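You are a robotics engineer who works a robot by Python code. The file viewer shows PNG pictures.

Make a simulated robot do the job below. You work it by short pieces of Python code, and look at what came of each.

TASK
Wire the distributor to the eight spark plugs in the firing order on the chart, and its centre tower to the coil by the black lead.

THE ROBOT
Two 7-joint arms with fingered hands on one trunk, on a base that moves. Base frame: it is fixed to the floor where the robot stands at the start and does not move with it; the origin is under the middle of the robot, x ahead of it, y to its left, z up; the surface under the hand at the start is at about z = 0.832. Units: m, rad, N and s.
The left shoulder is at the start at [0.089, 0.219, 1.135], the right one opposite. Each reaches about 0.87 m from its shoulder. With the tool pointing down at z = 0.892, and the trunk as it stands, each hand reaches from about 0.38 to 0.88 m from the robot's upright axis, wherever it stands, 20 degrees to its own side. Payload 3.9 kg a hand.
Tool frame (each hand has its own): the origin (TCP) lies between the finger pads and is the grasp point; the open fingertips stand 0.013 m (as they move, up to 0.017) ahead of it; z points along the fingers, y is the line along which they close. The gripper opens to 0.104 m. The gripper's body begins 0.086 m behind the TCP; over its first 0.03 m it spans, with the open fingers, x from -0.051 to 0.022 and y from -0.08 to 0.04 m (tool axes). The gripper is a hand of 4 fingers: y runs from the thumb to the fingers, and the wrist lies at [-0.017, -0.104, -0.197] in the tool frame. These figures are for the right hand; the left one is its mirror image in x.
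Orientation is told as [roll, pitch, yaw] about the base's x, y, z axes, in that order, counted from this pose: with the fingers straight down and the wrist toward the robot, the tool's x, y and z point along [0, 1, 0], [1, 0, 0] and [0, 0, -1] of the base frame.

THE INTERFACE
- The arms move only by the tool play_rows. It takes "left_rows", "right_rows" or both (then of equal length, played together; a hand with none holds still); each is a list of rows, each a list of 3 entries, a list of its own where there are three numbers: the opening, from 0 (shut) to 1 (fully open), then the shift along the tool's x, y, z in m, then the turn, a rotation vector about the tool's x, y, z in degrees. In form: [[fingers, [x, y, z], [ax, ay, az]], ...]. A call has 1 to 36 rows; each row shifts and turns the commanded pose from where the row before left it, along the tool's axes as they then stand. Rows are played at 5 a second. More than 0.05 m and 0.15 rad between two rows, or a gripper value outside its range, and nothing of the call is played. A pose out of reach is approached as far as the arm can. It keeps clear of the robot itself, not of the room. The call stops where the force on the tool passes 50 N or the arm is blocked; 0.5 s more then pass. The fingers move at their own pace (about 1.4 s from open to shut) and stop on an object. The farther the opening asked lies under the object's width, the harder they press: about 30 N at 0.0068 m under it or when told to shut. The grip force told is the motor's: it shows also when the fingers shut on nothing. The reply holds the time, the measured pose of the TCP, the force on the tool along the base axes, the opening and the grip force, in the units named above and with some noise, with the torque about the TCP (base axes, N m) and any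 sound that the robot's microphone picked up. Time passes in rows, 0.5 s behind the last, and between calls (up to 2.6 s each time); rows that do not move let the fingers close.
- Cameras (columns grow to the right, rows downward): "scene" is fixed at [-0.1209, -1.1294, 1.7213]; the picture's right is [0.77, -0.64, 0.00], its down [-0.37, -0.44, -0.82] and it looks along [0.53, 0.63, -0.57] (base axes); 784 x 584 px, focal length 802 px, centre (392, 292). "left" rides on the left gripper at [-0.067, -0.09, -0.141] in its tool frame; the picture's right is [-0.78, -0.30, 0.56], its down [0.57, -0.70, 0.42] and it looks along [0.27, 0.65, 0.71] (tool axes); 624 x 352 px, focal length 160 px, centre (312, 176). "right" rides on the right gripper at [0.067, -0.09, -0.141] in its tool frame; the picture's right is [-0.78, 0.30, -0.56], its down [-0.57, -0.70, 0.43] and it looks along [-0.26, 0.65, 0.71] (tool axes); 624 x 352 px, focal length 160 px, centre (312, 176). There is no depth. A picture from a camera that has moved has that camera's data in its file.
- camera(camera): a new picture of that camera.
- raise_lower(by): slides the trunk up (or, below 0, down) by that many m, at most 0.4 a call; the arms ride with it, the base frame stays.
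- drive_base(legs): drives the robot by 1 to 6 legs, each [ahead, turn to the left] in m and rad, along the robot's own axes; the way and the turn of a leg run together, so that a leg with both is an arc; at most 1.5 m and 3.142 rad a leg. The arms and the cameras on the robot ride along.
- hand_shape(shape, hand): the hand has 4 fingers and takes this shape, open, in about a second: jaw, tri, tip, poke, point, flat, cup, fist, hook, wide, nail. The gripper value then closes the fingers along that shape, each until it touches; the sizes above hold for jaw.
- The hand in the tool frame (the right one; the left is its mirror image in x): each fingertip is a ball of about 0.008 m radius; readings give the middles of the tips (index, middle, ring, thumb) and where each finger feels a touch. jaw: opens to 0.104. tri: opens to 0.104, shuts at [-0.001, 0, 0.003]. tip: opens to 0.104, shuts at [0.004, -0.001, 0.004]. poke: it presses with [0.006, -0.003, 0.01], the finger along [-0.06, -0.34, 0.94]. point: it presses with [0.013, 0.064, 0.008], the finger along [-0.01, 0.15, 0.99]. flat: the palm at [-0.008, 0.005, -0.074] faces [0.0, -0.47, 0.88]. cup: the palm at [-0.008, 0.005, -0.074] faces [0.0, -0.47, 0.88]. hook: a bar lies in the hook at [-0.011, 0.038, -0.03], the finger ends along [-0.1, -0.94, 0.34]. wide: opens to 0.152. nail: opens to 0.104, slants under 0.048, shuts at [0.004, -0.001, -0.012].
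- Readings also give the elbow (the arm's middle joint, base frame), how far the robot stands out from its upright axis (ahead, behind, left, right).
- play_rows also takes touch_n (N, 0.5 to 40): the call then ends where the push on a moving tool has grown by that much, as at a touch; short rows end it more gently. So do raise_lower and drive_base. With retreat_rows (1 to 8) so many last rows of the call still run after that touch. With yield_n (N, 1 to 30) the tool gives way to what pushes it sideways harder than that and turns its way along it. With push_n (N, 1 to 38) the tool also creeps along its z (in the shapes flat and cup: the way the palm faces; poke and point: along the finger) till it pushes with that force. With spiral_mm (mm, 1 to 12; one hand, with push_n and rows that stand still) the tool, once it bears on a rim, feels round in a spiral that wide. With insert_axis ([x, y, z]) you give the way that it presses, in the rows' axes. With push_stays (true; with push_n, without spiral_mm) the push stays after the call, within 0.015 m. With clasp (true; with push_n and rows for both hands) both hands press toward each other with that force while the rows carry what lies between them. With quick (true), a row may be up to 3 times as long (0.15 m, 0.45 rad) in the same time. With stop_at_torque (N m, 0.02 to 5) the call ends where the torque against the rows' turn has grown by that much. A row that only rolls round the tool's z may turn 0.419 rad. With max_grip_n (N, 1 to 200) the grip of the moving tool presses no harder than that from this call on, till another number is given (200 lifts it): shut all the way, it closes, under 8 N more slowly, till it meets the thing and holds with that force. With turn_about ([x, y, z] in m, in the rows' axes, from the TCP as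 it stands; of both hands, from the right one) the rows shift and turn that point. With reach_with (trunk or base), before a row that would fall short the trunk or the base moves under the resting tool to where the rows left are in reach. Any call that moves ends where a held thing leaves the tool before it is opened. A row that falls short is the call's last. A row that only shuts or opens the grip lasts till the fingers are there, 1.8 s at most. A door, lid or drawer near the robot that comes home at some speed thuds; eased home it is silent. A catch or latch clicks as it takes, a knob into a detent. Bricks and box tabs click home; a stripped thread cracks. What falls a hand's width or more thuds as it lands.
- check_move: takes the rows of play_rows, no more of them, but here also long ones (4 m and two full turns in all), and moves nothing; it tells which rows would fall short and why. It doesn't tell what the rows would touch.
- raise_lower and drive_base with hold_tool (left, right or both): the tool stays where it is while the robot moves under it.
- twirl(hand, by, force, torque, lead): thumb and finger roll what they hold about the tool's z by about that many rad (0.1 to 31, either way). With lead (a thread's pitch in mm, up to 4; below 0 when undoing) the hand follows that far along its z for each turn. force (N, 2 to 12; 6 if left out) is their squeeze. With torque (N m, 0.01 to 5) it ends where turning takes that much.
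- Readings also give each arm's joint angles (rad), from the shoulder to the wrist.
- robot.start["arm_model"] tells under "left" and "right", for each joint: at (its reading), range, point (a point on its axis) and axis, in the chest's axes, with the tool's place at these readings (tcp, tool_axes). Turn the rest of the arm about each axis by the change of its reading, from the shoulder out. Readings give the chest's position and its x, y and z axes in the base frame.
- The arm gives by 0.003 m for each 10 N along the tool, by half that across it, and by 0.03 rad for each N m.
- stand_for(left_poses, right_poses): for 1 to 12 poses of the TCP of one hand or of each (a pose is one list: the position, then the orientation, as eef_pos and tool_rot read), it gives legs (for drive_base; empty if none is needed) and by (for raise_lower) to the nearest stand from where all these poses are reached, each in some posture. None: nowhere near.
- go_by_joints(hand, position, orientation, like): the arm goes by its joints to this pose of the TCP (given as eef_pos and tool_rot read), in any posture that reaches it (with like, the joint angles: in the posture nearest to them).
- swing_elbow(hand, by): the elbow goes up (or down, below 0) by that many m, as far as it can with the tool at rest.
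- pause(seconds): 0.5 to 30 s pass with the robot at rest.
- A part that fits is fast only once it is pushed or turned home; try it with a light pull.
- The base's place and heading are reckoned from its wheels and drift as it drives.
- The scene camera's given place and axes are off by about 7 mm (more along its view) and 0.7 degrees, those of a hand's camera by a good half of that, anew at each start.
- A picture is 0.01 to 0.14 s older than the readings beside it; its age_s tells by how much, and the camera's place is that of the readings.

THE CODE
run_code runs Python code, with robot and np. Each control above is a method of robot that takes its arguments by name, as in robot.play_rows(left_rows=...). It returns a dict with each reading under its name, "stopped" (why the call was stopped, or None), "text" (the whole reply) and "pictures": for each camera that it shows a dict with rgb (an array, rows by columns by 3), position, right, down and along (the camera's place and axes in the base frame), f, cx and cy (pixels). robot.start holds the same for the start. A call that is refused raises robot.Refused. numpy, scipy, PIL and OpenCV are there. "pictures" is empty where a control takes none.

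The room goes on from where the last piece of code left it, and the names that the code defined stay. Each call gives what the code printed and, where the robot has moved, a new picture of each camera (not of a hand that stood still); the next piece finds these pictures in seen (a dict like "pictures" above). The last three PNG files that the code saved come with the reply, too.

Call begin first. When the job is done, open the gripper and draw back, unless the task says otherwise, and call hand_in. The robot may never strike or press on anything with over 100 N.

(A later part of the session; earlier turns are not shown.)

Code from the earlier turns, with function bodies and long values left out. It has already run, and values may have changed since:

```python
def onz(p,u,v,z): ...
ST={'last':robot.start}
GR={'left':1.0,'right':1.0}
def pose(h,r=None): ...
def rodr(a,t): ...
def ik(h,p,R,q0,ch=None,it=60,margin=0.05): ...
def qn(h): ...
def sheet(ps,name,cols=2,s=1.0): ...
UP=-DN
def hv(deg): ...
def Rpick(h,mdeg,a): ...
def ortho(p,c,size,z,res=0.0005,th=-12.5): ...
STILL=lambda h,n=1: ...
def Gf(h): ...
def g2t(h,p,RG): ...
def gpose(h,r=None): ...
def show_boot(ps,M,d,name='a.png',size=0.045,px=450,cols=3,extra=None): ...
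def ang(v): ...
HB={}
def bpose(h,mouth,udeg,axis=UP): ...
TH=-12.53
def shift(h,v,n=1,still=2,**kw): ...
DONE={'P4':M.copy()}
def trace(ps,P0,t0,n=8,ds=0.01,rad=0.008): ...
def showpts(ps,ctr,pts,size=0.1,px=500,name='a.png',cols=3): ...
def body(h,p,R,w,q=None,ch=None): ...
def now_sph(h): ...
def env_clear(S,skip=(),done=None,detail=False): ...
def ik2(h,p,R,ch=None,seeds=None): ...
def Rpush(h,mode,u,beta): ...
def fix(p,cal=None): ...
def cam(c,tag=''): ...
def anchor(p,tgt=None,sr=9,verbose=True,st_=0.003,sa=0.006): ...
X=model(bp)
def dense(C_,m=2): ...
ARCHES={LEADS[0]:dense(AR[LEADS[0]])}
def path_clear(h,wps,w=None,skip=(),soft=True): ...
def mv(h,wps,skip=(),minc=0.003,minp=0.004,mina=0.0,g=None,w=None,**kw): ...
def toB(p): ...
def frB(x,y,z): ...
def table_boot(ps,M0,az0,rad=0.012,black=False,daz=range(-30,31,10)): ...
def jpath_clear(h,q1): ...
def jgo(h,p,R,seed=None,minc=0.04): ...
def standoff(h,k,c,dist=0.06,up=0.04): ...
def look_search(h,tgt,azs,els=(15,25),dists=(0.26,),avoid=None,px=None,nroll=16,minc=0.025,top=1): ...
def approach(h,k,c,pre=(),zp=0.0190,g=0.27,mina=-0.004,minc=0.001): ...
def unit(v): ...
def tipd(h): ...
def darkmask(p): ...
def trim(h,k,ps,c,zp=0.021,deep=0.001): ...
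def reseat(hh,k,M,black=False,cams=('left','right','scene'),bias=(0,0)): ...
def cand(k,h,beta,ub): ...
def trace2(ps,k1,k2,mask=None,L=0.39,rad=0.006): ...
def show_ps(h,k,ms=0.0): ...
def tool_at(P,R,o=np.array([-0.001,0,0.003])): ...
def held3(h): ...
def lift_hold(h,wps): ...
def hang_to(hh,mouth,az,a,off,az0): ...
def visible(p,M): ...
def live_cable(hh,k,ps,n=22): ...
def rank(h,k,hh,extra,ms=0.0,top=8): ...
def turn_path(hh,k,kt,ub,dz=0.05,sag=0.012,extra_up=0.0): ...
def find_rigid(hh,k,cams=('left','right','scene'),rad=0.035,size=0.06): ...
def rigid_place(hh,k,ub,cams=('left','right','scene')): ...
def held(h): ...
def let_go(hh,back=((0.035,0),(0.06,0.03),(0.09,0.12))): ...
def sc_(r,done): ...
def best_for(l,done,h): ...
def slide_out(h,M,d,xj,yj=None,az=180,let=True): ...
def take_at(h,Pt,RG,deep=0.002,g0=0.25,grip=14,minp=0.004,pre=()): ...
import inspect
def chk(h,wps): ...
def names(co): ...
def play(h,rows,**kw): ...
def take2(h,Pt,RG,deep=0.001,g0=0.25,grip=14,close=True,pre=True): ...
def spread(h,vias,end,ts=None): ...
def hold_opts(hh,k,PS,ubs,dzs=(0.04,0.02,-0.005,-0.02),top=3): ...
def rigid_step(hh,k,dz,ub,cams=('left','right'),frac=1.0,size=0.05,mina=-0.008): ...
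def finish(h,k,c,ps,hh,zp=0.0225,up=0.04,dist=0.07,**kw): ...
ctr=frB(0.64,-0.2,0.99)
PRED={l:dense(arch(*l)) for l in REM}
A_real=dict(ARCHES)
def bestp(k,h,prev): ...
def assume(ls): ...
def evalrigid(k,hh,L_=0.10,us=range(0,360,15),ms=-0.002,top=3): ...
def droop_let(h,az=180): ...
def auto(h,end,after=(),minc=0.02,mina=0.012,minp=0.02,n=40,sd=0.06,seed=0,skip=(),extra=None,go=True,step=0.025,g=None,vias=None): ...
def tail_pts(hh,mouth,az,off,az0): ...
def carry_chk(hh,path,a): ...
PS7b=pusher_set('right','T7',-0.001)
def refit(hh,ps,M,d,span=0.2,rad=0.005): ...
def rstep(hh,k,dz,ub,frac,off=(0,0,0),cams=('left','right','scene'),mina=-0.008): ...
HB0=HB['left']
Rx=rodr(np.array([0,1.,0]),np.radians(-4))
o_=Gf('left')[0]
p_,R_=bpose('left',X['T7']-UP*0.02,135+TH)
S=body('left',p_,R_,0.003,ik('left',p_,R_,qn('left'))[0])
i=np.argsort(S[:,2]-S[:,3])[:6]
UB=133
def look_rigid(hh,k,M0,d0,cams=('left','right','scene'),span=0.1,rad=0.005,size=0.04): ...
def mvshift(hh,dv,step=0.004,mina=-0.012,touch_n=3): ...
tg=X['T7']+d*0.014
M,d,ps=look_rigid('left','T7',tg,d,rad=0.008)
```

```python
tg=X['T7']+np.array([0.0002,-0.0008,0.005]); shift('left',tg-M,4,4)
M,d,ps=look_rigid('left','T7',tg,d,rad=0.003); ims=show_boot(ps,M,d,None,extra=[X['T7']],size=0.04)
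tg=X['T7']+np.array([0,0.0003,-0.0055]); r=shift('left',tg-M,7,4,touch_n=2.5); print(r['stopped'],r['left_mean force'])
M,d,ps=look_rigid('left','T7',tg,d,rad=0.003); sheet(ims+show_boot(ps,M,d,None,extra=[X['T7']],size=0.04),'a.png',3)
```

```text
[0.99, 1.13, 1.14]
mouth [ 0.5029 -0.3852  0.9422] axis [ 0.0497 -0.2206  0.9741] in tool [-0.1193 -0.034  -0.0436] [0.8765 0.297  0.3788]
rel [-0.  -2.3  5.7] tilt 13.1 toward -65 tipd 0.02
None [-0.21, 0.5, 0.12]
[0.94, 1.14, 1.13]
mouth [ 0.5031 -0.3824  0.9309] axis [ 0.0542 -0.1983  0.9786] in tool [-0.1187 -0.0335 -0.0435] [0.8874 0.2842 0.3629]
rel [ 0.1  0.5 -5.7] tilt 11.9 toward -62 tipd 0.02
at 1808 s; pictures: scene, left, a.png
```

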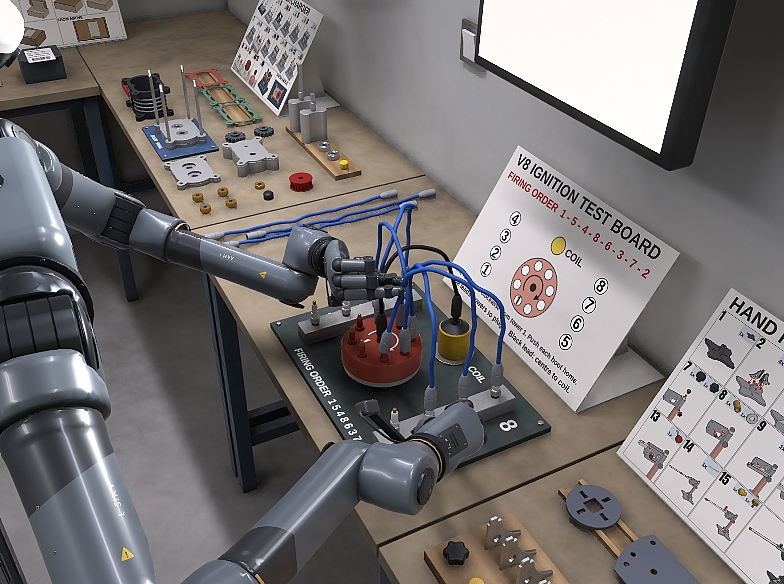

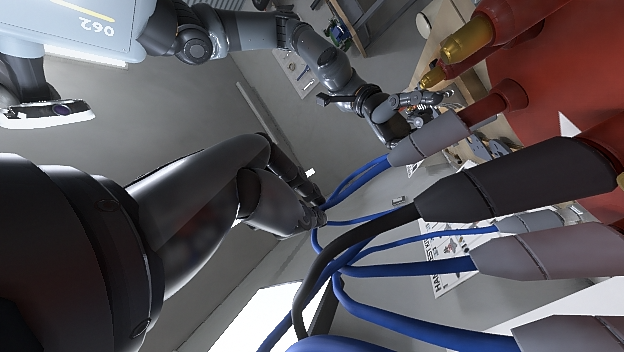

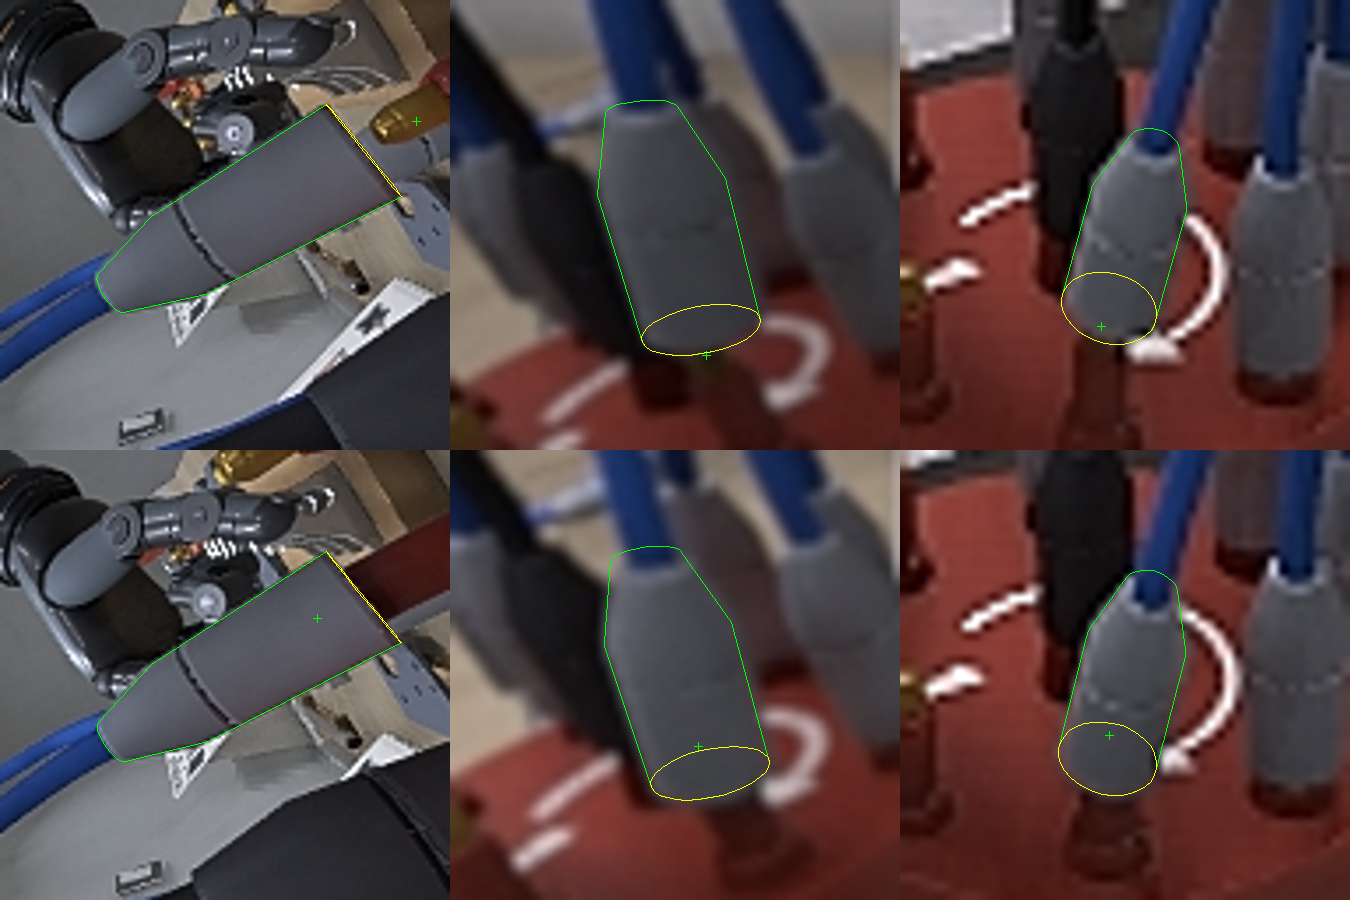

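```python
dv=-d*[1,1,0]/np.linalg.norm(d[:2])*0.018+UP*0.0012; mvshift('left',dv,step=0.003); play('left',STILL('left',2))
M,d,ps=look_rigid('left','T7',M,unit(d+UP*1.5),span=0.15,rad=0.003)
```

```text
[0.65, 0.96, 1.07]
mouth [ 0.5014 -0.382   0.9317] axis [-0.0495  0.1759  0.9832] in tool [-0.1236 -0.03   -0.0288] [ 0.9787  0.2053 -0.0073]
rel [-1.5  0.9 -4.8] tilt 10.5 toward 118 tipd 0.02
at 1811 s; pictures: scene, left, a.png
```

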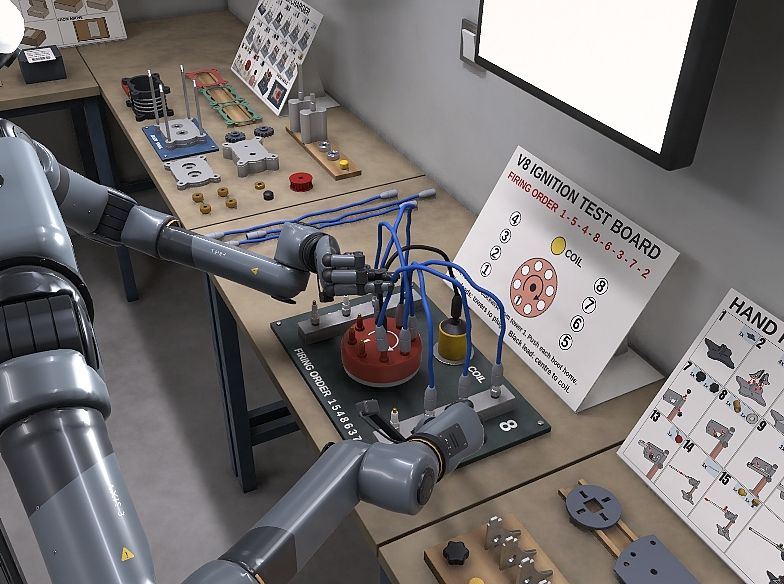

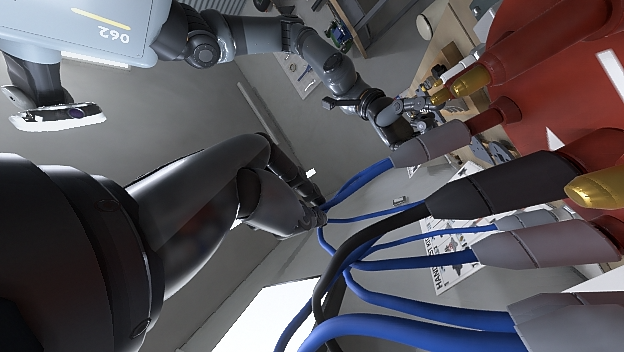

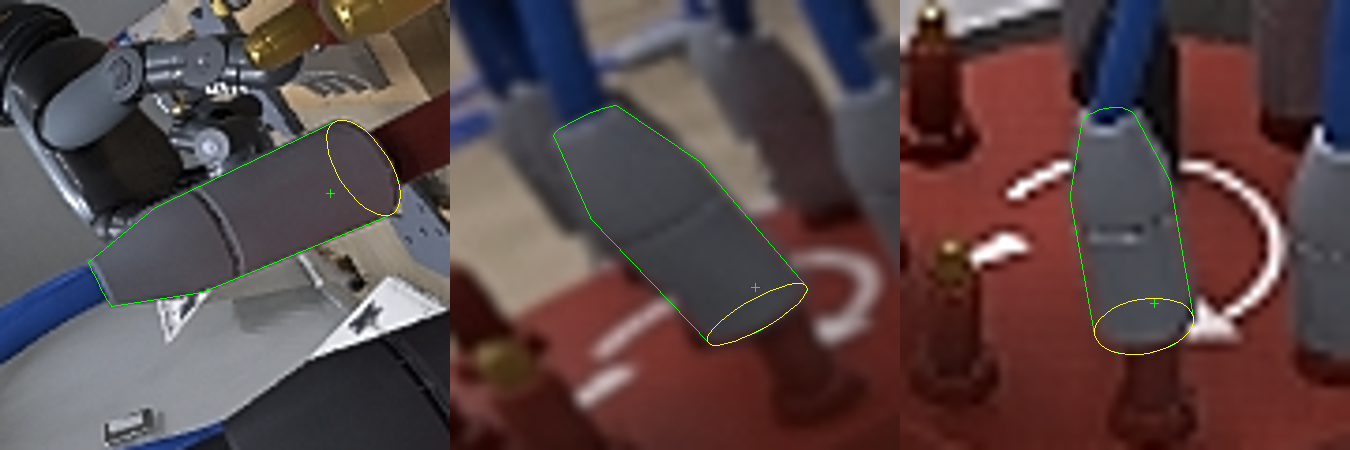

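```python
mvshift('left',hv(298+TH)*0.0085-UP*0.0006,step=0.002); play('left',STILL('left',2))
M,d,ps=look_rigid('left','T7',X['T7']-UP*0.005,UP,span=0.15,rad=0.003)
```

```text
[0.81, 1.18, 1.15]
mouth [ 0.5026 -0.3824  0.9313] axis [0.0147 0.0377 0.9992] in tool [-0.1223 -0.0317 -0.0352] [0.9654 0.2166 0.1449]
rel [-0.4  0.5 -5.2] tilt 2.3 toward 81 tipd 0.02
at 1813 s; pictures: scene, left, a.png
```

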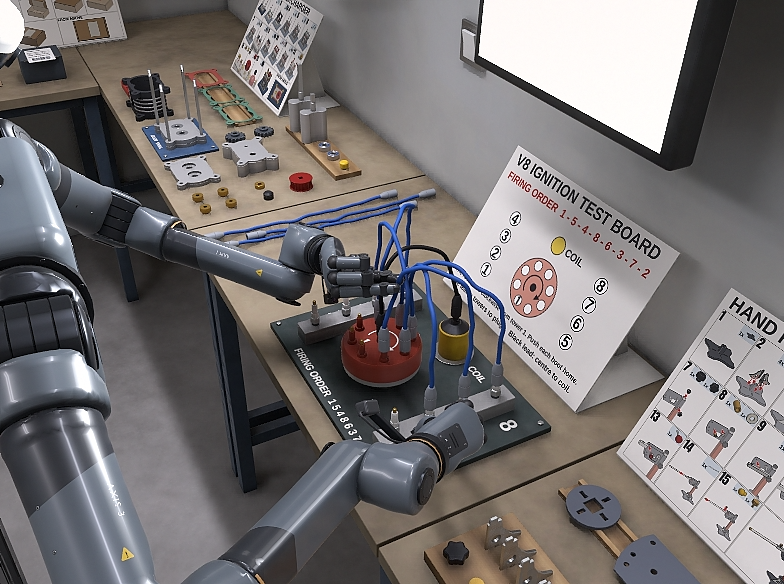

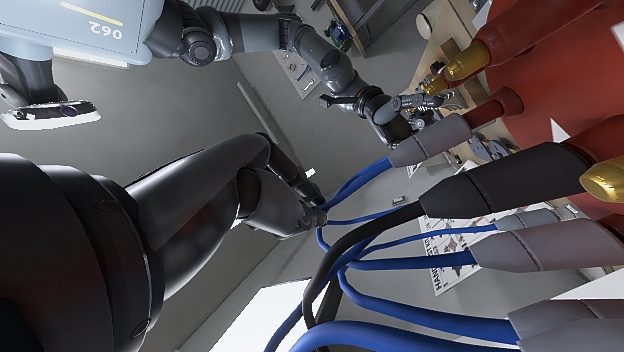

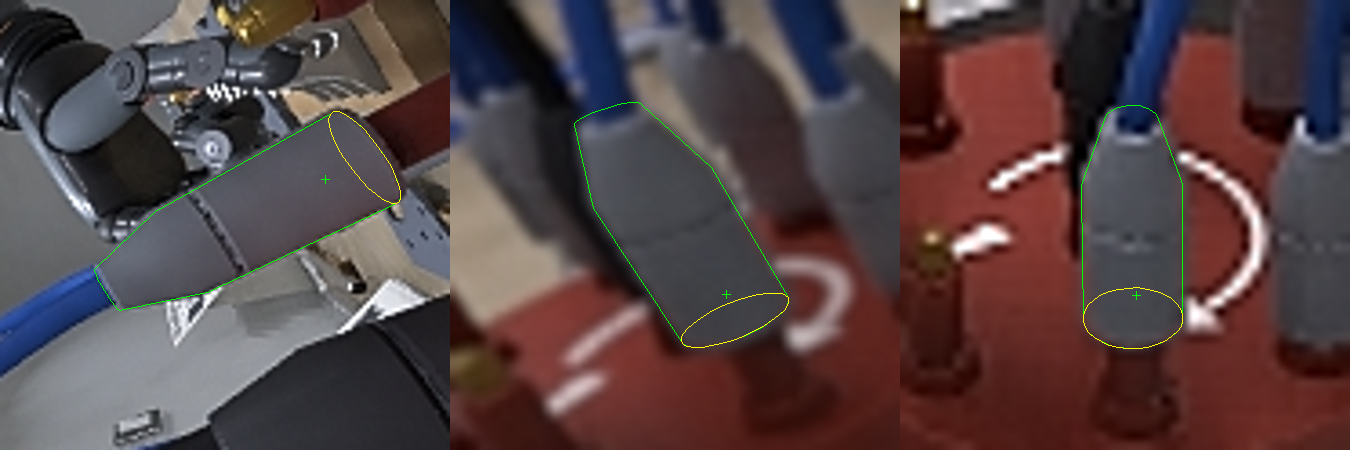

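```python
T56=trace2(ps,'T5','P6'); 
A_,sa=trace(ps,X['P7']+UP*0.0235,UP,n=28,rad=0.006); print(np.round(sa,1))
live=dense(np.vstack([A_,gpose('left')[0]]))
showpts(ps,frB(0.61,-0.31,1.0),np.vstack([T56,A_]),0.14,600)
ARCHES[('T5','P6')]=dense(T56)
p_,R_=pose('left'); print(env_clear(now_sph('left')),env_clear(body('left',p_-UP*0.014,R_,0.003,qn('left'))))
cs=rank('right','T7','left',[live],ms=-0.003)
```

```text
T5 P6 gap 0.0538 n 40 min score 0.23 0.57
[0.5 0.6 0.5 0.5 0.5 0.4 0.6 0.7 0.8 0.8 0.8 0.9 0.9 0.9 0.9 0.9 0.8 0.7 0.6 0.6 0.6 0.6 0.7 0.6 0.6 0.6 0.6 0.6]
(np.float64(0.031584780196982784), 'cap') (np.float64(0.023797105088269366), 'cap')
42 240 mg 0.37 ar 10 env 3 pair 9 own 48
52 240 mg 0.21 ar 10 env 3 pair 24 own 64
42 250 mg 0.36 ar 3 env 1 pair 14 own 45
33 250 mg 0.38 ar 6 env 1 pair 0 own 30
52 250 mg 0.2 ar 2 env 1 pair 29 own 62
42 260 mg 0.36 ar -11 env -2 pair 19 own 43
33 240 mg 0.39 ar 10 env 3 pair -5 own 32
33 260 mg 0.37 ar -10 env -3 pair 4 own 27
at 1813 s; pictures: a.png
```

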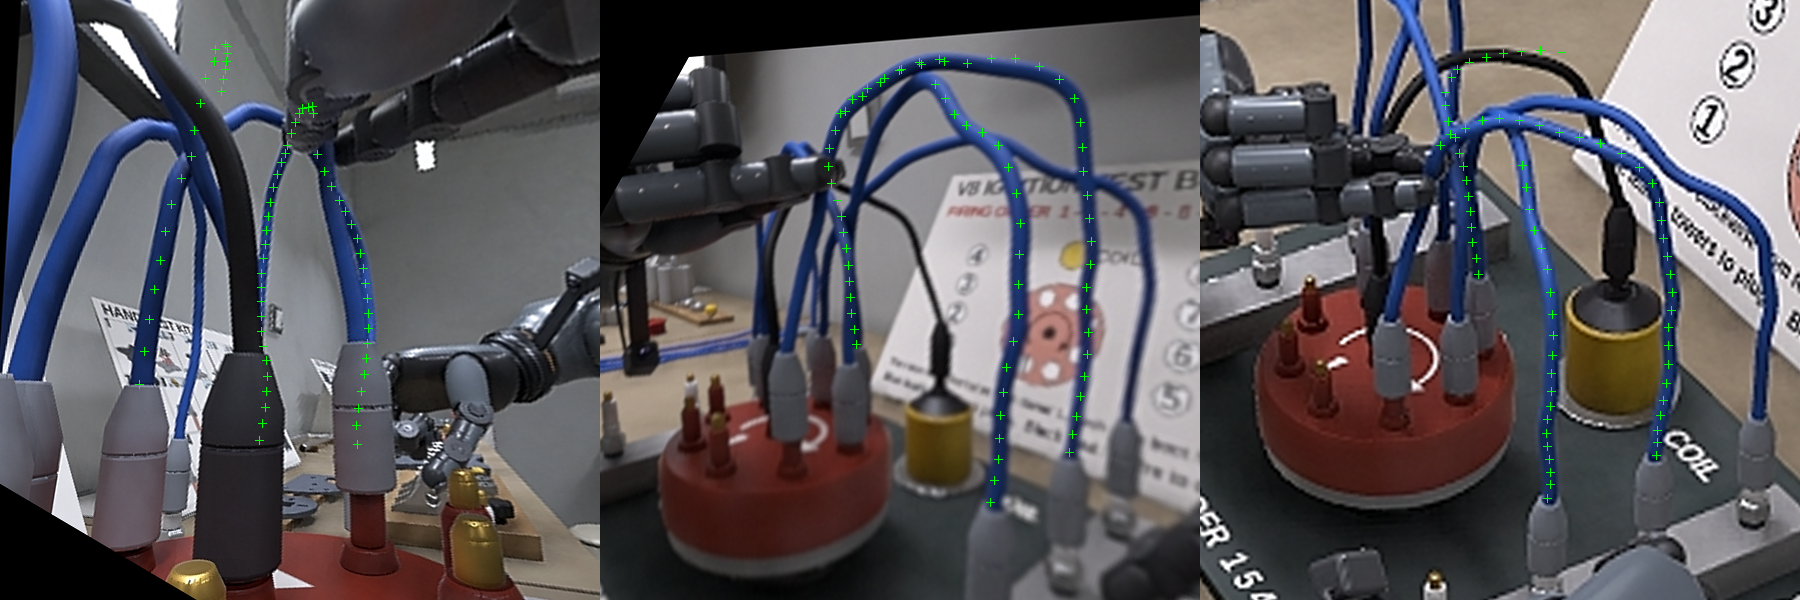

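```python
ARCHES[('T5','P6')]=A_real[('T5','P6')]
c7=dict(cand('T7','right',52,240)); c7['beta']=50; c7['ub']=238
so7=standoff('right','T7',c7,0.085,0.04)
fin=g2t('right',X['T7']+UP*0.008,Rpush('right','up',238+TH,50))
auto('right',so7,after=[fin],extra=live,sd=0.03,minc=0.015,mina=0.006,vias=[frB(0.53,-0.42,0.98)]); print(qn('right'))
ps=approach('right','T7',c7,zp=0.0228,g=0.255); print(qn('right'),tipd('left'))
```

```text
auto 0 (0.0361, 'P6', 0.0711, 0.07, 0.0257, 'T5')
[-0.162  0.485 -0.499  2.419 -0.08  -1.213  1.784]
right anchor mm [0.8 0.1 0.5] deg [-0.03  0.02  0.11] n 2 rms 0.15
pinch rel [ 0.1 -0.  23.5] [ 0.9  0.1 24. ] None
[ 0.045  0.332 -0.641  2.18  -0.201 -1.246  1.868] 0.02
at 1828 s; pictures: scene, right, a.png
```

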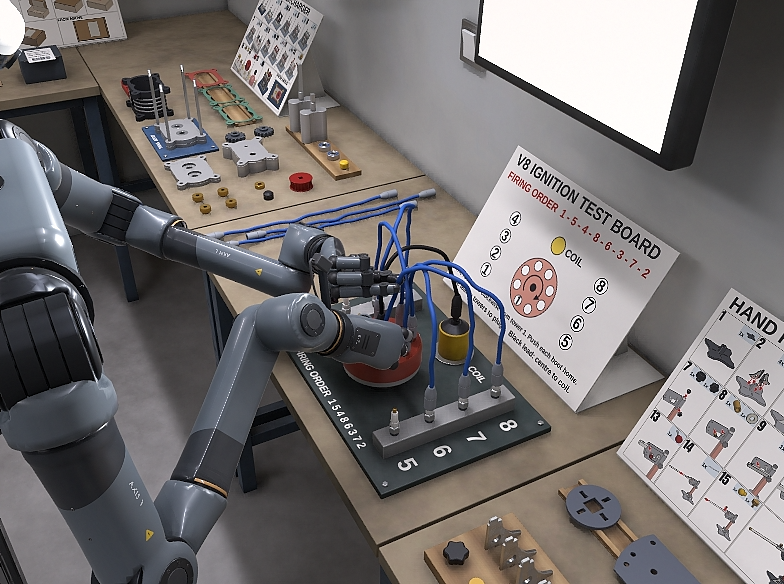

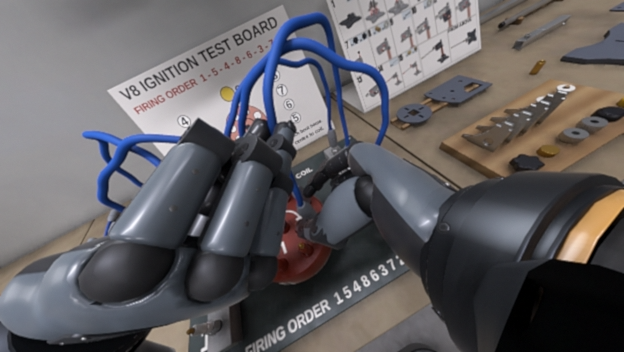

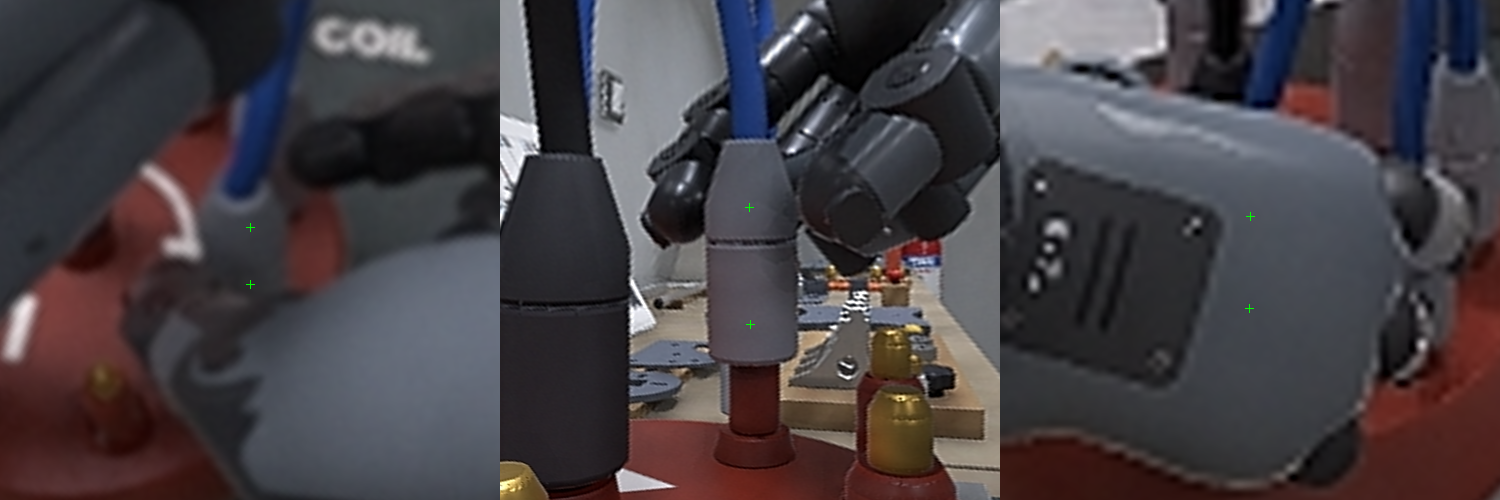

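```python
sn,ps=finish('right','T7',c7,ps,'left',zp=0.0225,up=0.028,dist=0.075)
```

```text
trim [ 0.2  0.7 -1.3]
closed 0.0117 [[0.0075, 0.0059, 0.0051], None, None, [0.0024, -0.0113, 0.0029]] [-0.06, 0.08, 0.65]
2.9mm/2N(-0,1)w12.5, 5.7mm/3N(-0,0)w10.9, 6.2mm/6N(-1,1)w10.1, 6.7mm/7N(-1,0)w10.1, 8.1mm/10N(-0,0)w10.2, 9.3mm/12N(1,-1)w10.3, 9.6mm/13N(0,-1)w10.1, 9.0mm/15N(-1,-0)w10.2, 9.5mm/16N(1,-1)w10.2, 10.9mm/16N(1,-2)w10.1, 14.9mm/12N(-0,-1)w9.8 snap, 15.0mm/15N(-0,-0)w8.8
F [-0.14 -0.5  14.97] drift [ -1.8  -2.9 -15. ] touch [[0.007, 0.0069, 0.0046], None, None, [0.0022, -0.0098, 0.0028]]
snap True unloaded [-0.69 -1.25  1.05]
holder tipd 0.0214
mouth rel [ -1.   -0.6 -19. ] top rel [-2.   2.3 22.9] [0.79, 1.03] ['left', 'right']
at 1855 s; pictures: scene, right, left, a.png
```

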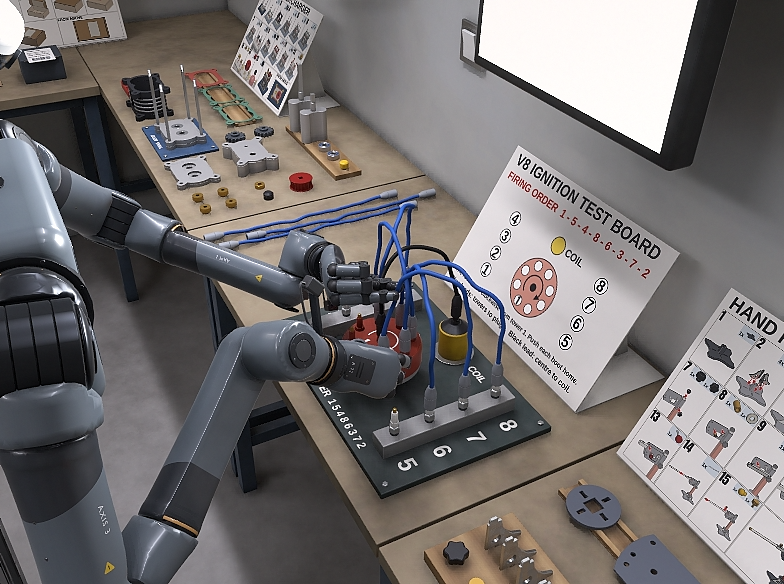

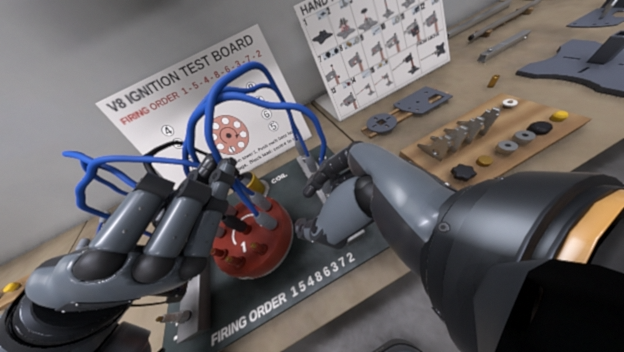

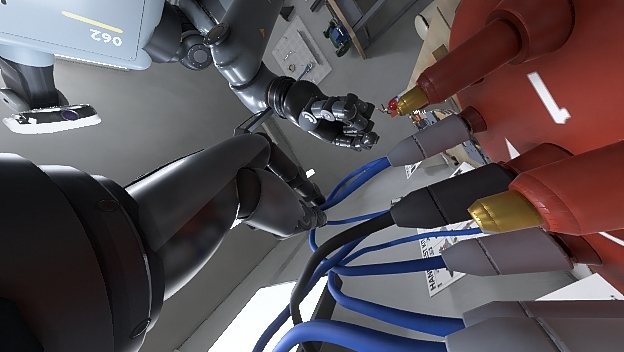

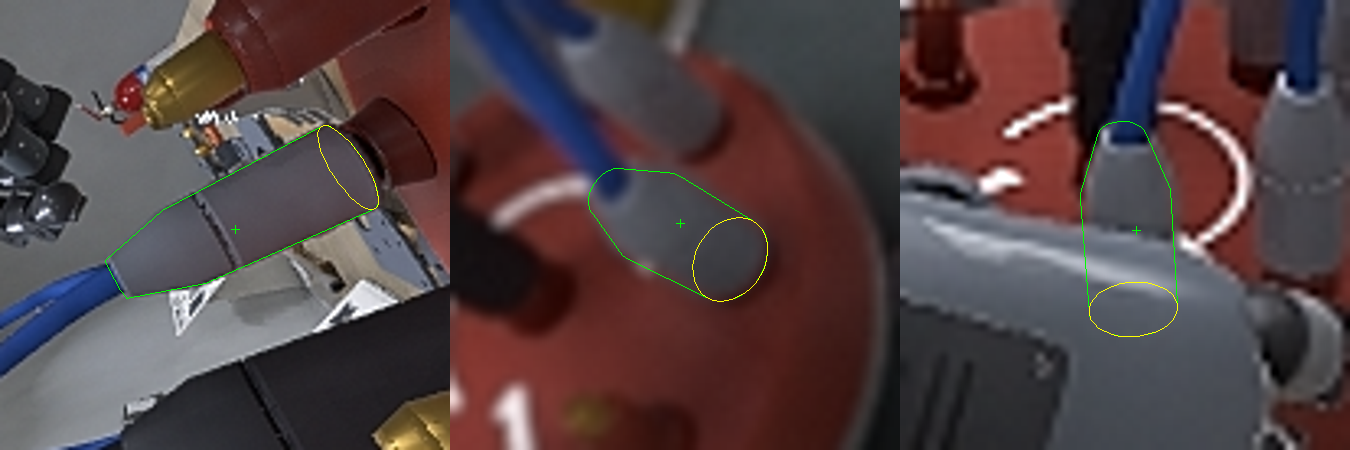

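```python
h='left'; GR[h]=0.27; play(h,STILL(h,3),max_grip_n=14); g_,RG=gpose(h); uo=hv(125+TH)
wl=[g2t(h,g_+uo*0.004+UP*0.008,RG),g2t(h,g_+uo*0.04+UP*0.02,RG),g2t(h,g_+uo*0.09+UP*0.06,RG),g2t(h,g_+uo*0.16+UP*0.08,RG)]
print(path_clear(h,wl)); mv(h,wl,step=0.012,touch_n=4,mina=-0.002); D_real=dict(DONE)
ARCHES[('T7','P7')]=PRED[('T7','P7')]
pv=[anchor(cam(n),ctr,verbose=False) for n in ('left','right','scene')]
ctr=frB(0.62,-0.26,0.99)
LP=look_search('right',ctr,range(195,270,10),els=(10,20),dists=(0.3,0.36),minc=0.025,px=(190,170)); auto('right',LP,sd=0.04,minc=0.015,mina=0.008)
pv2=[anchor(cam(n),ctr,verbose=False) for n in ('left','right','scene')]
showpts([pv[1]]+pv2,ctr,np.vstack([C_[::2] for C_ in ARCHES.values()]),0.2,700,cols=2);
```

```text
(0.0253, 'P1', 0.0539, 0.41, 0.0029, 'C')
[(225, 10, np.float64(0.0), 0.39), (235, 10, np.float64(0.0), 0.53), (235, 10, np.float64(0.0), 0.47), (195, 10, np.float64(0.0), 0.32), (225, 10, np.float64(0.0), 0.46)]
auto 0 (0.019, 'P5', 0.1714, 0.14, 0.0173, 'T5')
at 1870 s; pictures: scene, right, left, a.png
```

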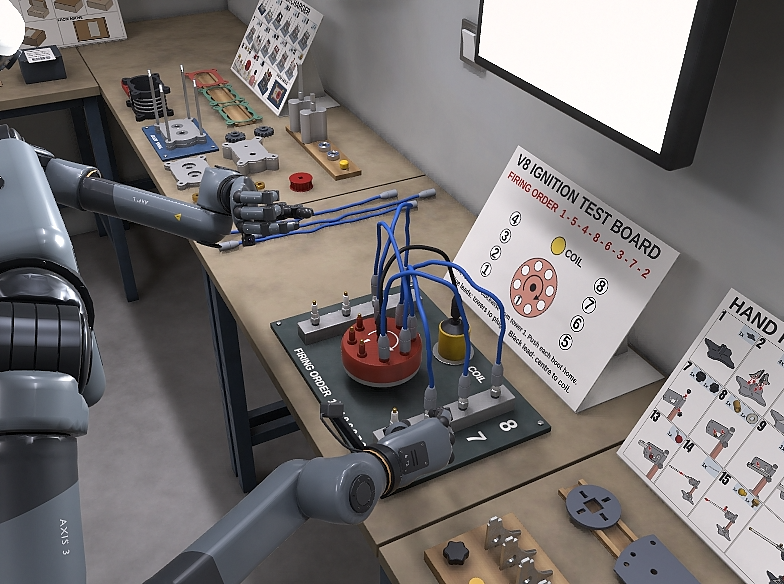

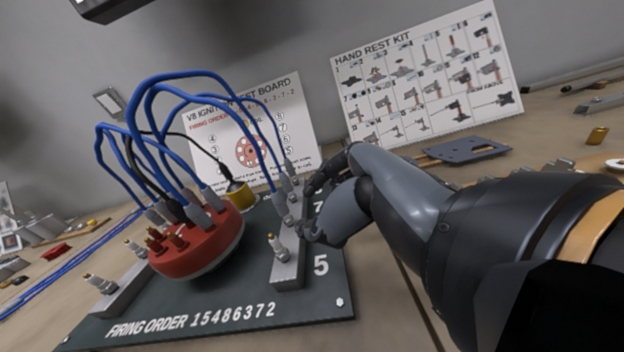

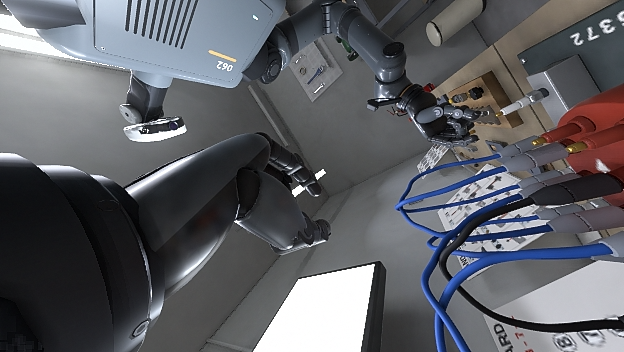

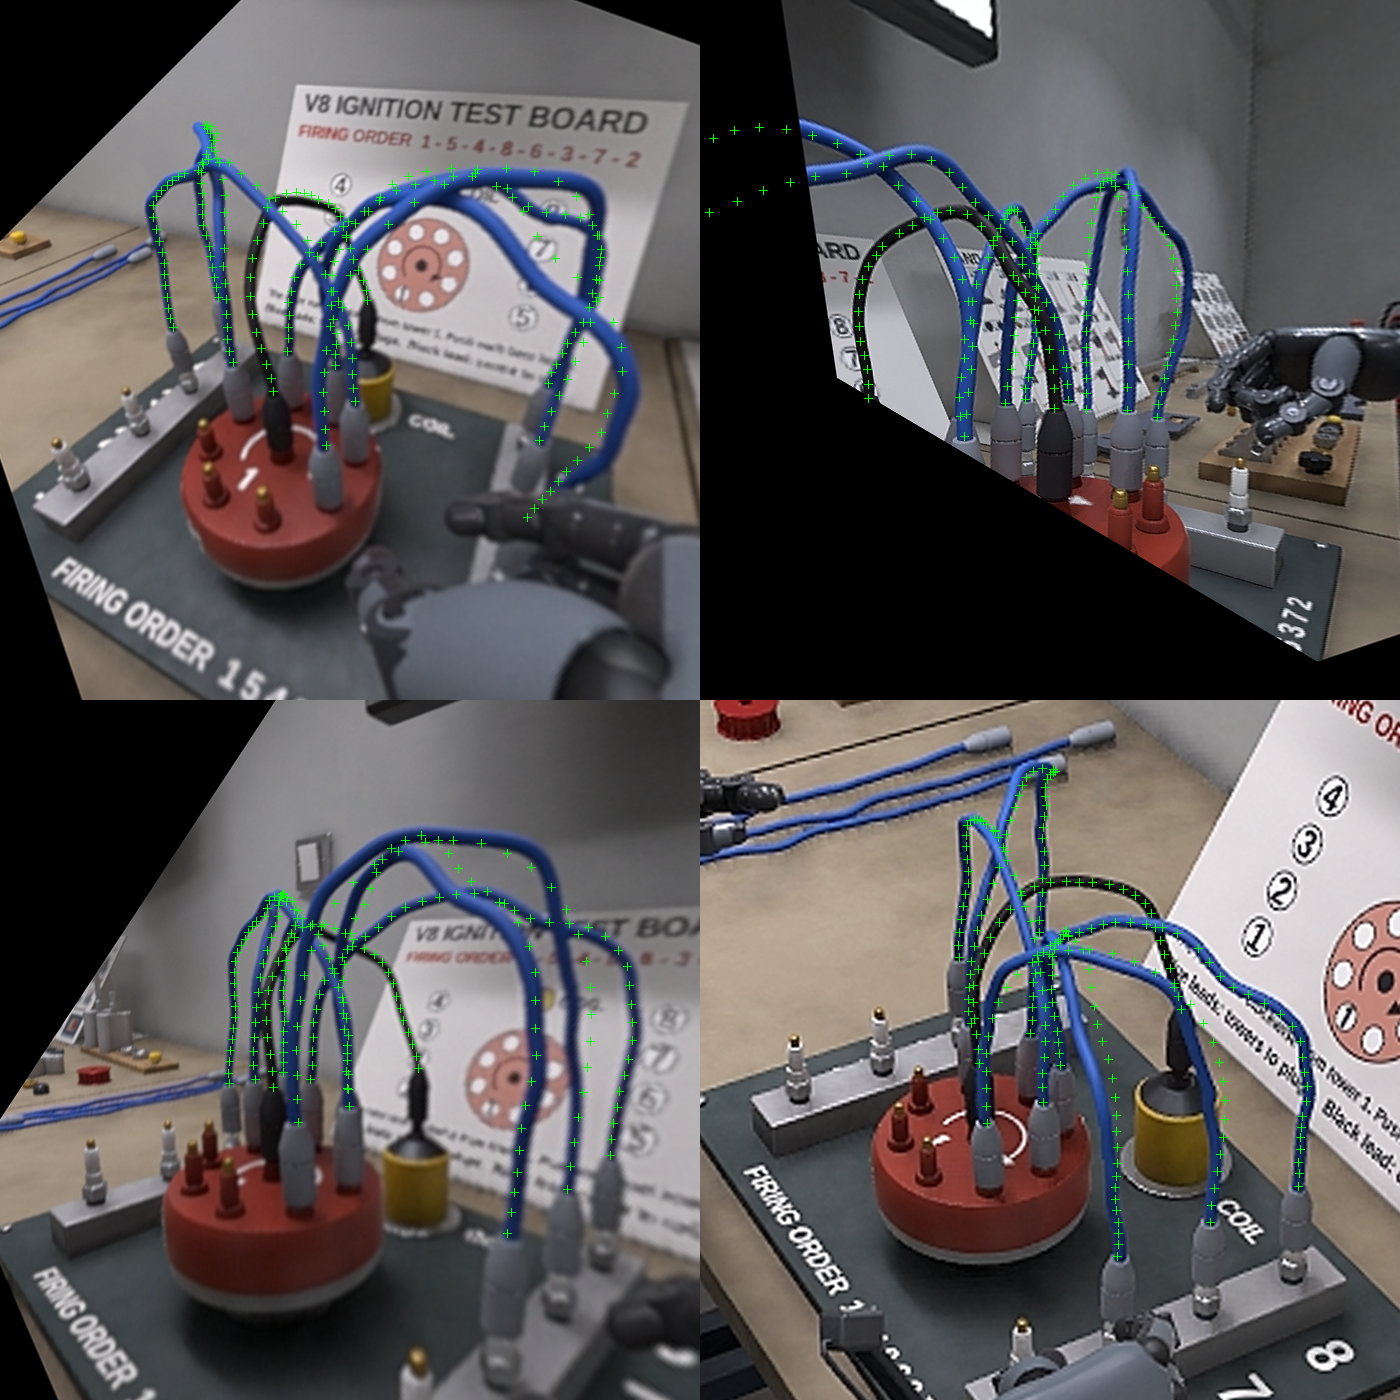

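```python
vv=[pv[1]]+pv2; NEW={}
for l in (('T7','P7'),('T5','P6')):
    T_=trace2(vv,*l); dev=np.linalg.norm(T_[:,None]-ARCHES[l][None],axis=2).min(1).max(); print(l,'dev',round(dev,3),len(T_))
    if dev<0.022 and 36<=len(T_)<=41: ARCHES[l]=dense(T_); NEW[l]=T_
A_real=dict(ARCHES)
end=g2t('left',frB(0.50,0.25,0.96),Rpick('left',180+TH,0))
auto('left',end,vias=[frB(0.47,0.05,1.08)],sd=0.04,g=0.28); print(qn('left'))
Pq=frB(0.55,0.33,0.825); ps=[anchor(cam('left'),Pq,verbose=True),anchor(cam('scene'),Pq,verbose=False)]
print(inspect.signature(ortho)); ims=[ortho(fix(p),frB(0.62,0.3,0)[:2],0.27,0.826,0.0006) for p in ps]
sheet([i if isinstance(i,np.ndarray) else i[0] for i in ims],'a.png',2)
```

```text
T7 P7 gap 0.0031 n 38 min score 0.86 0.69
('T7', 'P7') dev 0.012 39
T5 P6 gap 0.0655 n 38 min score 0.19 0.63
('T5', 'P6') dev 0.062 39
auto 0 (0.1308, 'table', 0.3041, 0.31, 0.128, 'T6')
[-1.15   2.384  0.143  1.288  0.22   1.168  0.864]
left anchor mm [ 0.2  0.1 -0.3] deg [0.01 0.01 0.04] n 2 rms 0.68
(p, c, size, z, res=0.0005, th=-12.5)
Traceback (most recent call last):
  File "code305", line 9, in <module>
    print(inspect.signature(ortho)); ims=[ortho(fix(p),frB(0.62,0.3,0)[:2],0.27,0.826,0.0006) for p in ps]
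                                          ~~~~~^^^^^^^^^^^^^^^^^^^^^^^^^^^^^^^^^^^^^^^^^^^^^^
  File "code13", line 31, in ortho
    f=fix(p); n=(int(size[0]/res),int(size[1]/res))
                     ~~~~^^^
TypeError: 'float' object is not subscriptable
at 1888 s; pictures: scene, left
```

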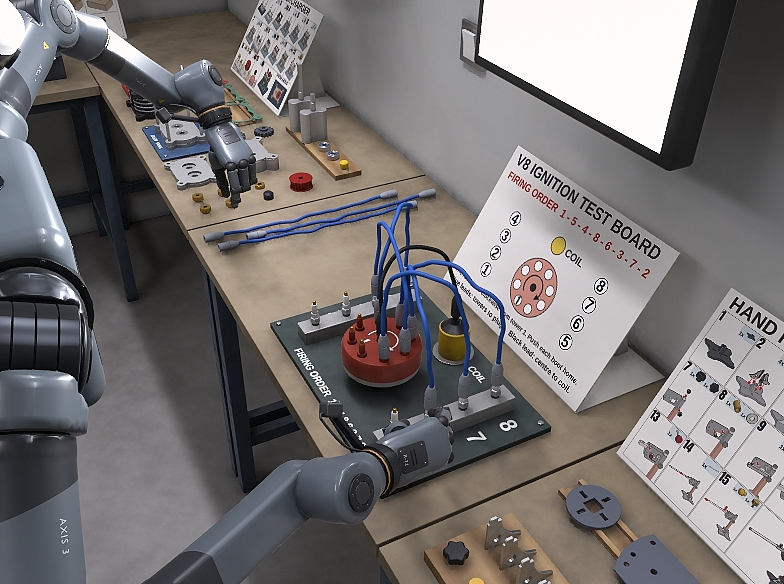

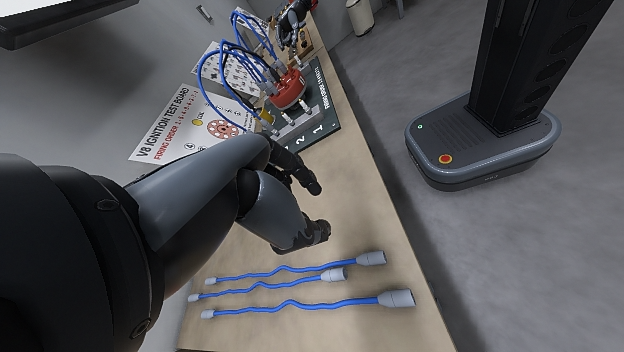

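```python
SP={}
for nm,(um,vm,uj,vj) in dict(E=(384,257,357,261),F=(343,274,321,277),G=(412,297,378,300)).items():
    Mx=onz(fix(ps[0]),um,vm,0.8295); Jx=onz(fix(ps[0]),uj,vj,0.827); SP[nm]=table_boot(ps,Mx,ang(Mx-Jx),rad=0.008,daz=range(-10,11,5))
ims=[]
for nm in SP: ims+=show_boot(ps,*SP[nm],None,px=350)
sheet(ims,'a.png',6)
ME,dE=SP['E']; tgt=g2t('left',ME+dE*0.014+UP*0.12,Rpick('left',ang(-dE),0))
mg_,q_=ik2('left',tgt[0],tgt[1],None,[np.array([1.13,1.63,-1.72,1.54,-0.5,0.92,1.35])]); print(mg_,q_,jpath_clear('left',q_))
print(chk('left',[tgt,g2t('left',ME+dE*0.014,Rpick('left',ang(-dE),0)),g2t('left',frB(0.29,0.2,0.83),Rpick('left',180+TH,0))]).split('\n')[0])
```

```text
boot [0.4753 0.2959 0.8295] 165.20198834928507 [1.28, 1.17]
boot [0.5393 0.3081 0.8295] 167.65753715786494 [1.22, 1.0]
boot [0.4583 0.3439 0.8295] 167.86894728712537 [1.32, 1.17]
0.6863280792391864 [ 0.9228  1.6711 -1.5444  1.1479 -0.4439  1.3208  1.0683] (0.097, 'leftstuff', 0.312, 0.309, [[0.5, 0.25, 0.96], [0.47, 0.35, 1.04], [0.44, 0.39, 1.03], [0.45, 0.36, 0.98], [0.49, 0.3, 0.95]])
left hand would fall short: row 2, 3, 4, 5, 6 (row 2: joint 1, 2 at its end (1 is at the shoulder); short by 0.019 m and 0.017 rad; another posture of the arm reaches the last pose; with reach_with the robot looks for a place from which the rows are in reach)
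at 1888 s; pictures: scene
```

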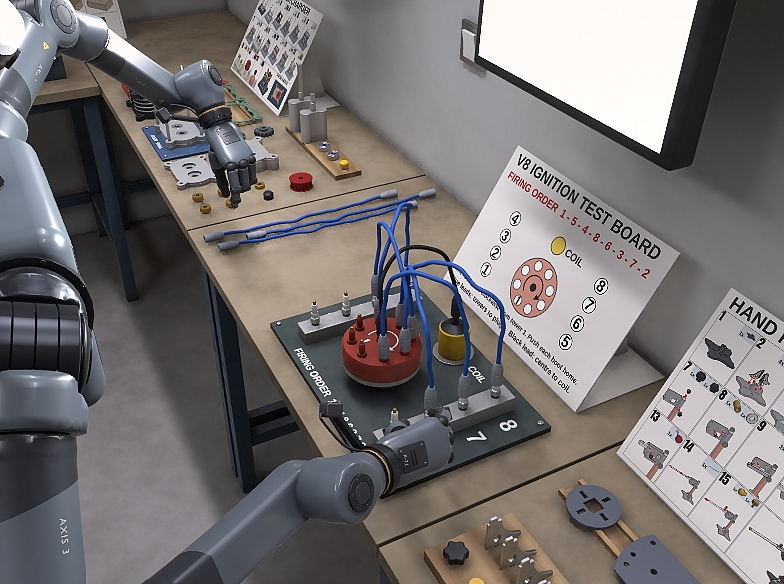

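```python
jgo('left',tgt[0],tgt[1],seed=[q_])
ps=[anchor(cam('left'),ME,verbose=True),anchor(cam('scene'),ME,verbose=False)]
M,d=table_boot(ps,ME,ang(-dE),rad=0.005,daz=range(-10,11,5)); show_boot(ps,M,d)
```

```text
0.68 [ 0.8445  1.6653 -1.4399  1.1409 -0.474   1.3312  1.0843] (0.099, 'leftstuff', 0.312, 0.309, [[0.5, 0.25, 0.96], [0.47, 0.35, 1.03], [0.44, 0.39, 1.03], [0.45, 0.36, 0.98], [0.49, 0.3, 0.95]])
left p=[0.5426, 0.1828, 0.953] rpy=[ -0.3   0.1 -91.3] F=[-0.1, -0.1, 0.3] w=0.0312 gf=0.1 q=[0.77, 1.65, -1.34, 1.13, -0.51, 1.34, 1.1] 
left anchor mm [ 0.2 -0.   0. ] deg [-0.   -0.    0.03] n 2 rms 0.09
boot [0.4749 0.2952 0.8295] 165.53464380134392 [1.31, 1.17]
at 1892 s; pictures: scene, left, a.png
```

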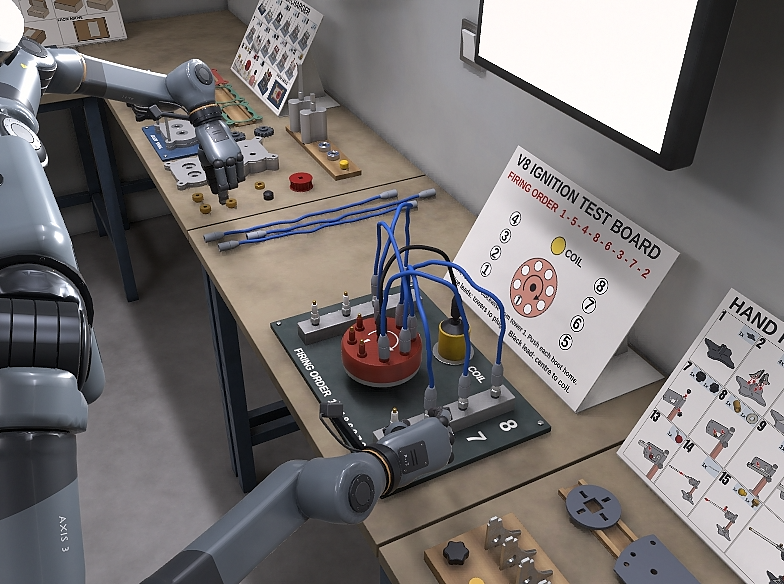

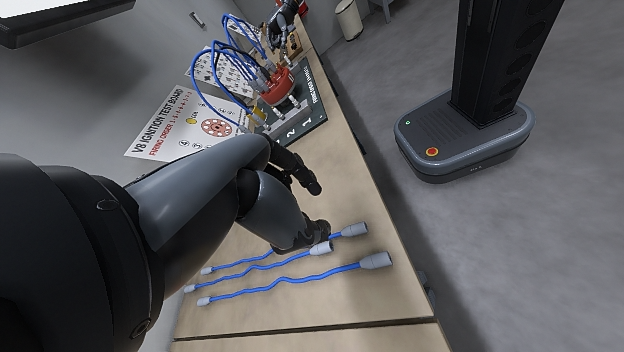

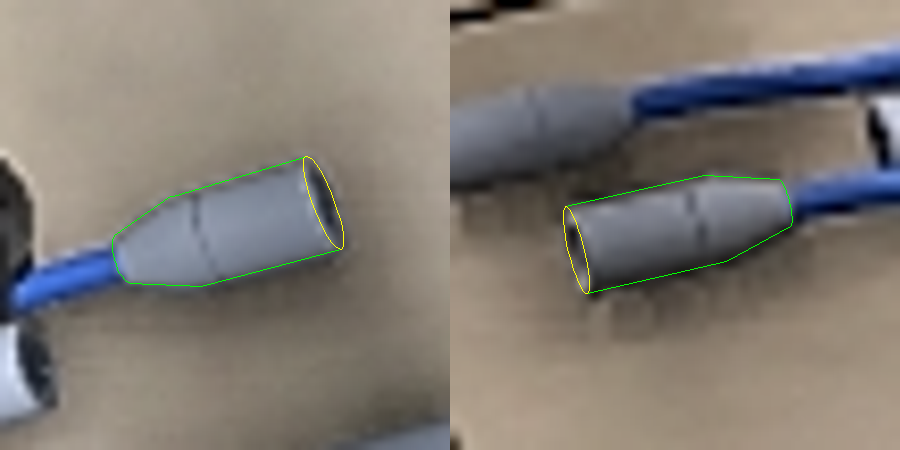

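```python
def out_and_look(M,d,xj,yj,az=180):
    slide_out('left',M,d,xj,yj=yj,az=az,let=False); print(ST['last']['left_grip_width'],toB(gpose('left')[0]),qn('left'))
    droop_let('left',az)
    yq=yj+(0.417-xj)*np.tan(np.radians(az-180)); Pq=frB(0.417,yq,0.815); s_a=anchor(cam('scene'),Pq,verbose=False)
    mv('left',[g2t('left',frB(0.40,yq-0.05,0.865),Rpick('left',180+TH,-10))],step=0.02,touch_n=4)
    ps=[anchor(cam('left'),Pq,verbose=True),anchor(cam('scene'),Pq,verbose=False),s_a]
    showpts(ps,Pq,[Pq],0.14,600); return Pq,ps
Pq,ps=out_and_look(M,d,0.316,0.26,az=185)
```

```text
left p=[0.5438, 0.1852, 0.8319] rpy=[  0.4  -0.1 -90.8] F=[-0.5, -1.0, 0.2] w=0.026 gf=10.0 q=[0.66, 1.42, -1.41, 0.93, -0.43, 1.22, 0.93] STOP:stopped in row 11 (left hand): the force on the tool changed by as much as was asked; the commanded pose now l {'left_touch': [[-0.007, 0.0078, 0.0038], None, None, [-0.0014, -0.0092, 0.0027]]}
pinch z 0.008671287742406109
0.0187 [[-0.007, 0.0075, 0.0052], None, None, [-0.0012, -0.0089, 0.0039]]
Traceback (most recent call last):
  File "code308", line 8, in <module>
    Pq,ps=out_and_look(M,d,0.316,0.26,az=185)
          ~~~~~~~~~~~~^^^^^^^^^^^^^^^^^^^^^^^
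  File "code308", line 2, in out_and_look
    slide_out('left',M,d,xj,yj=yj,az=az,let=False); print(ST['last']['left_grip_width'],toB(gpose('left')[0]),qn('left'))
    ~~~~~~~~~^^^^^^^^^^^^^^^^^^^^^^^^^^^^^^^^^^^^^
  File "code207", line 7, in slide_out
    if not 0.009<r[h+'_grip_width']<0.018: raise Abort('width')
                                           ^^^^^^^^^^^^^^^^^^^^
Abort: width
at 1899 s; pictures: scene, left
```

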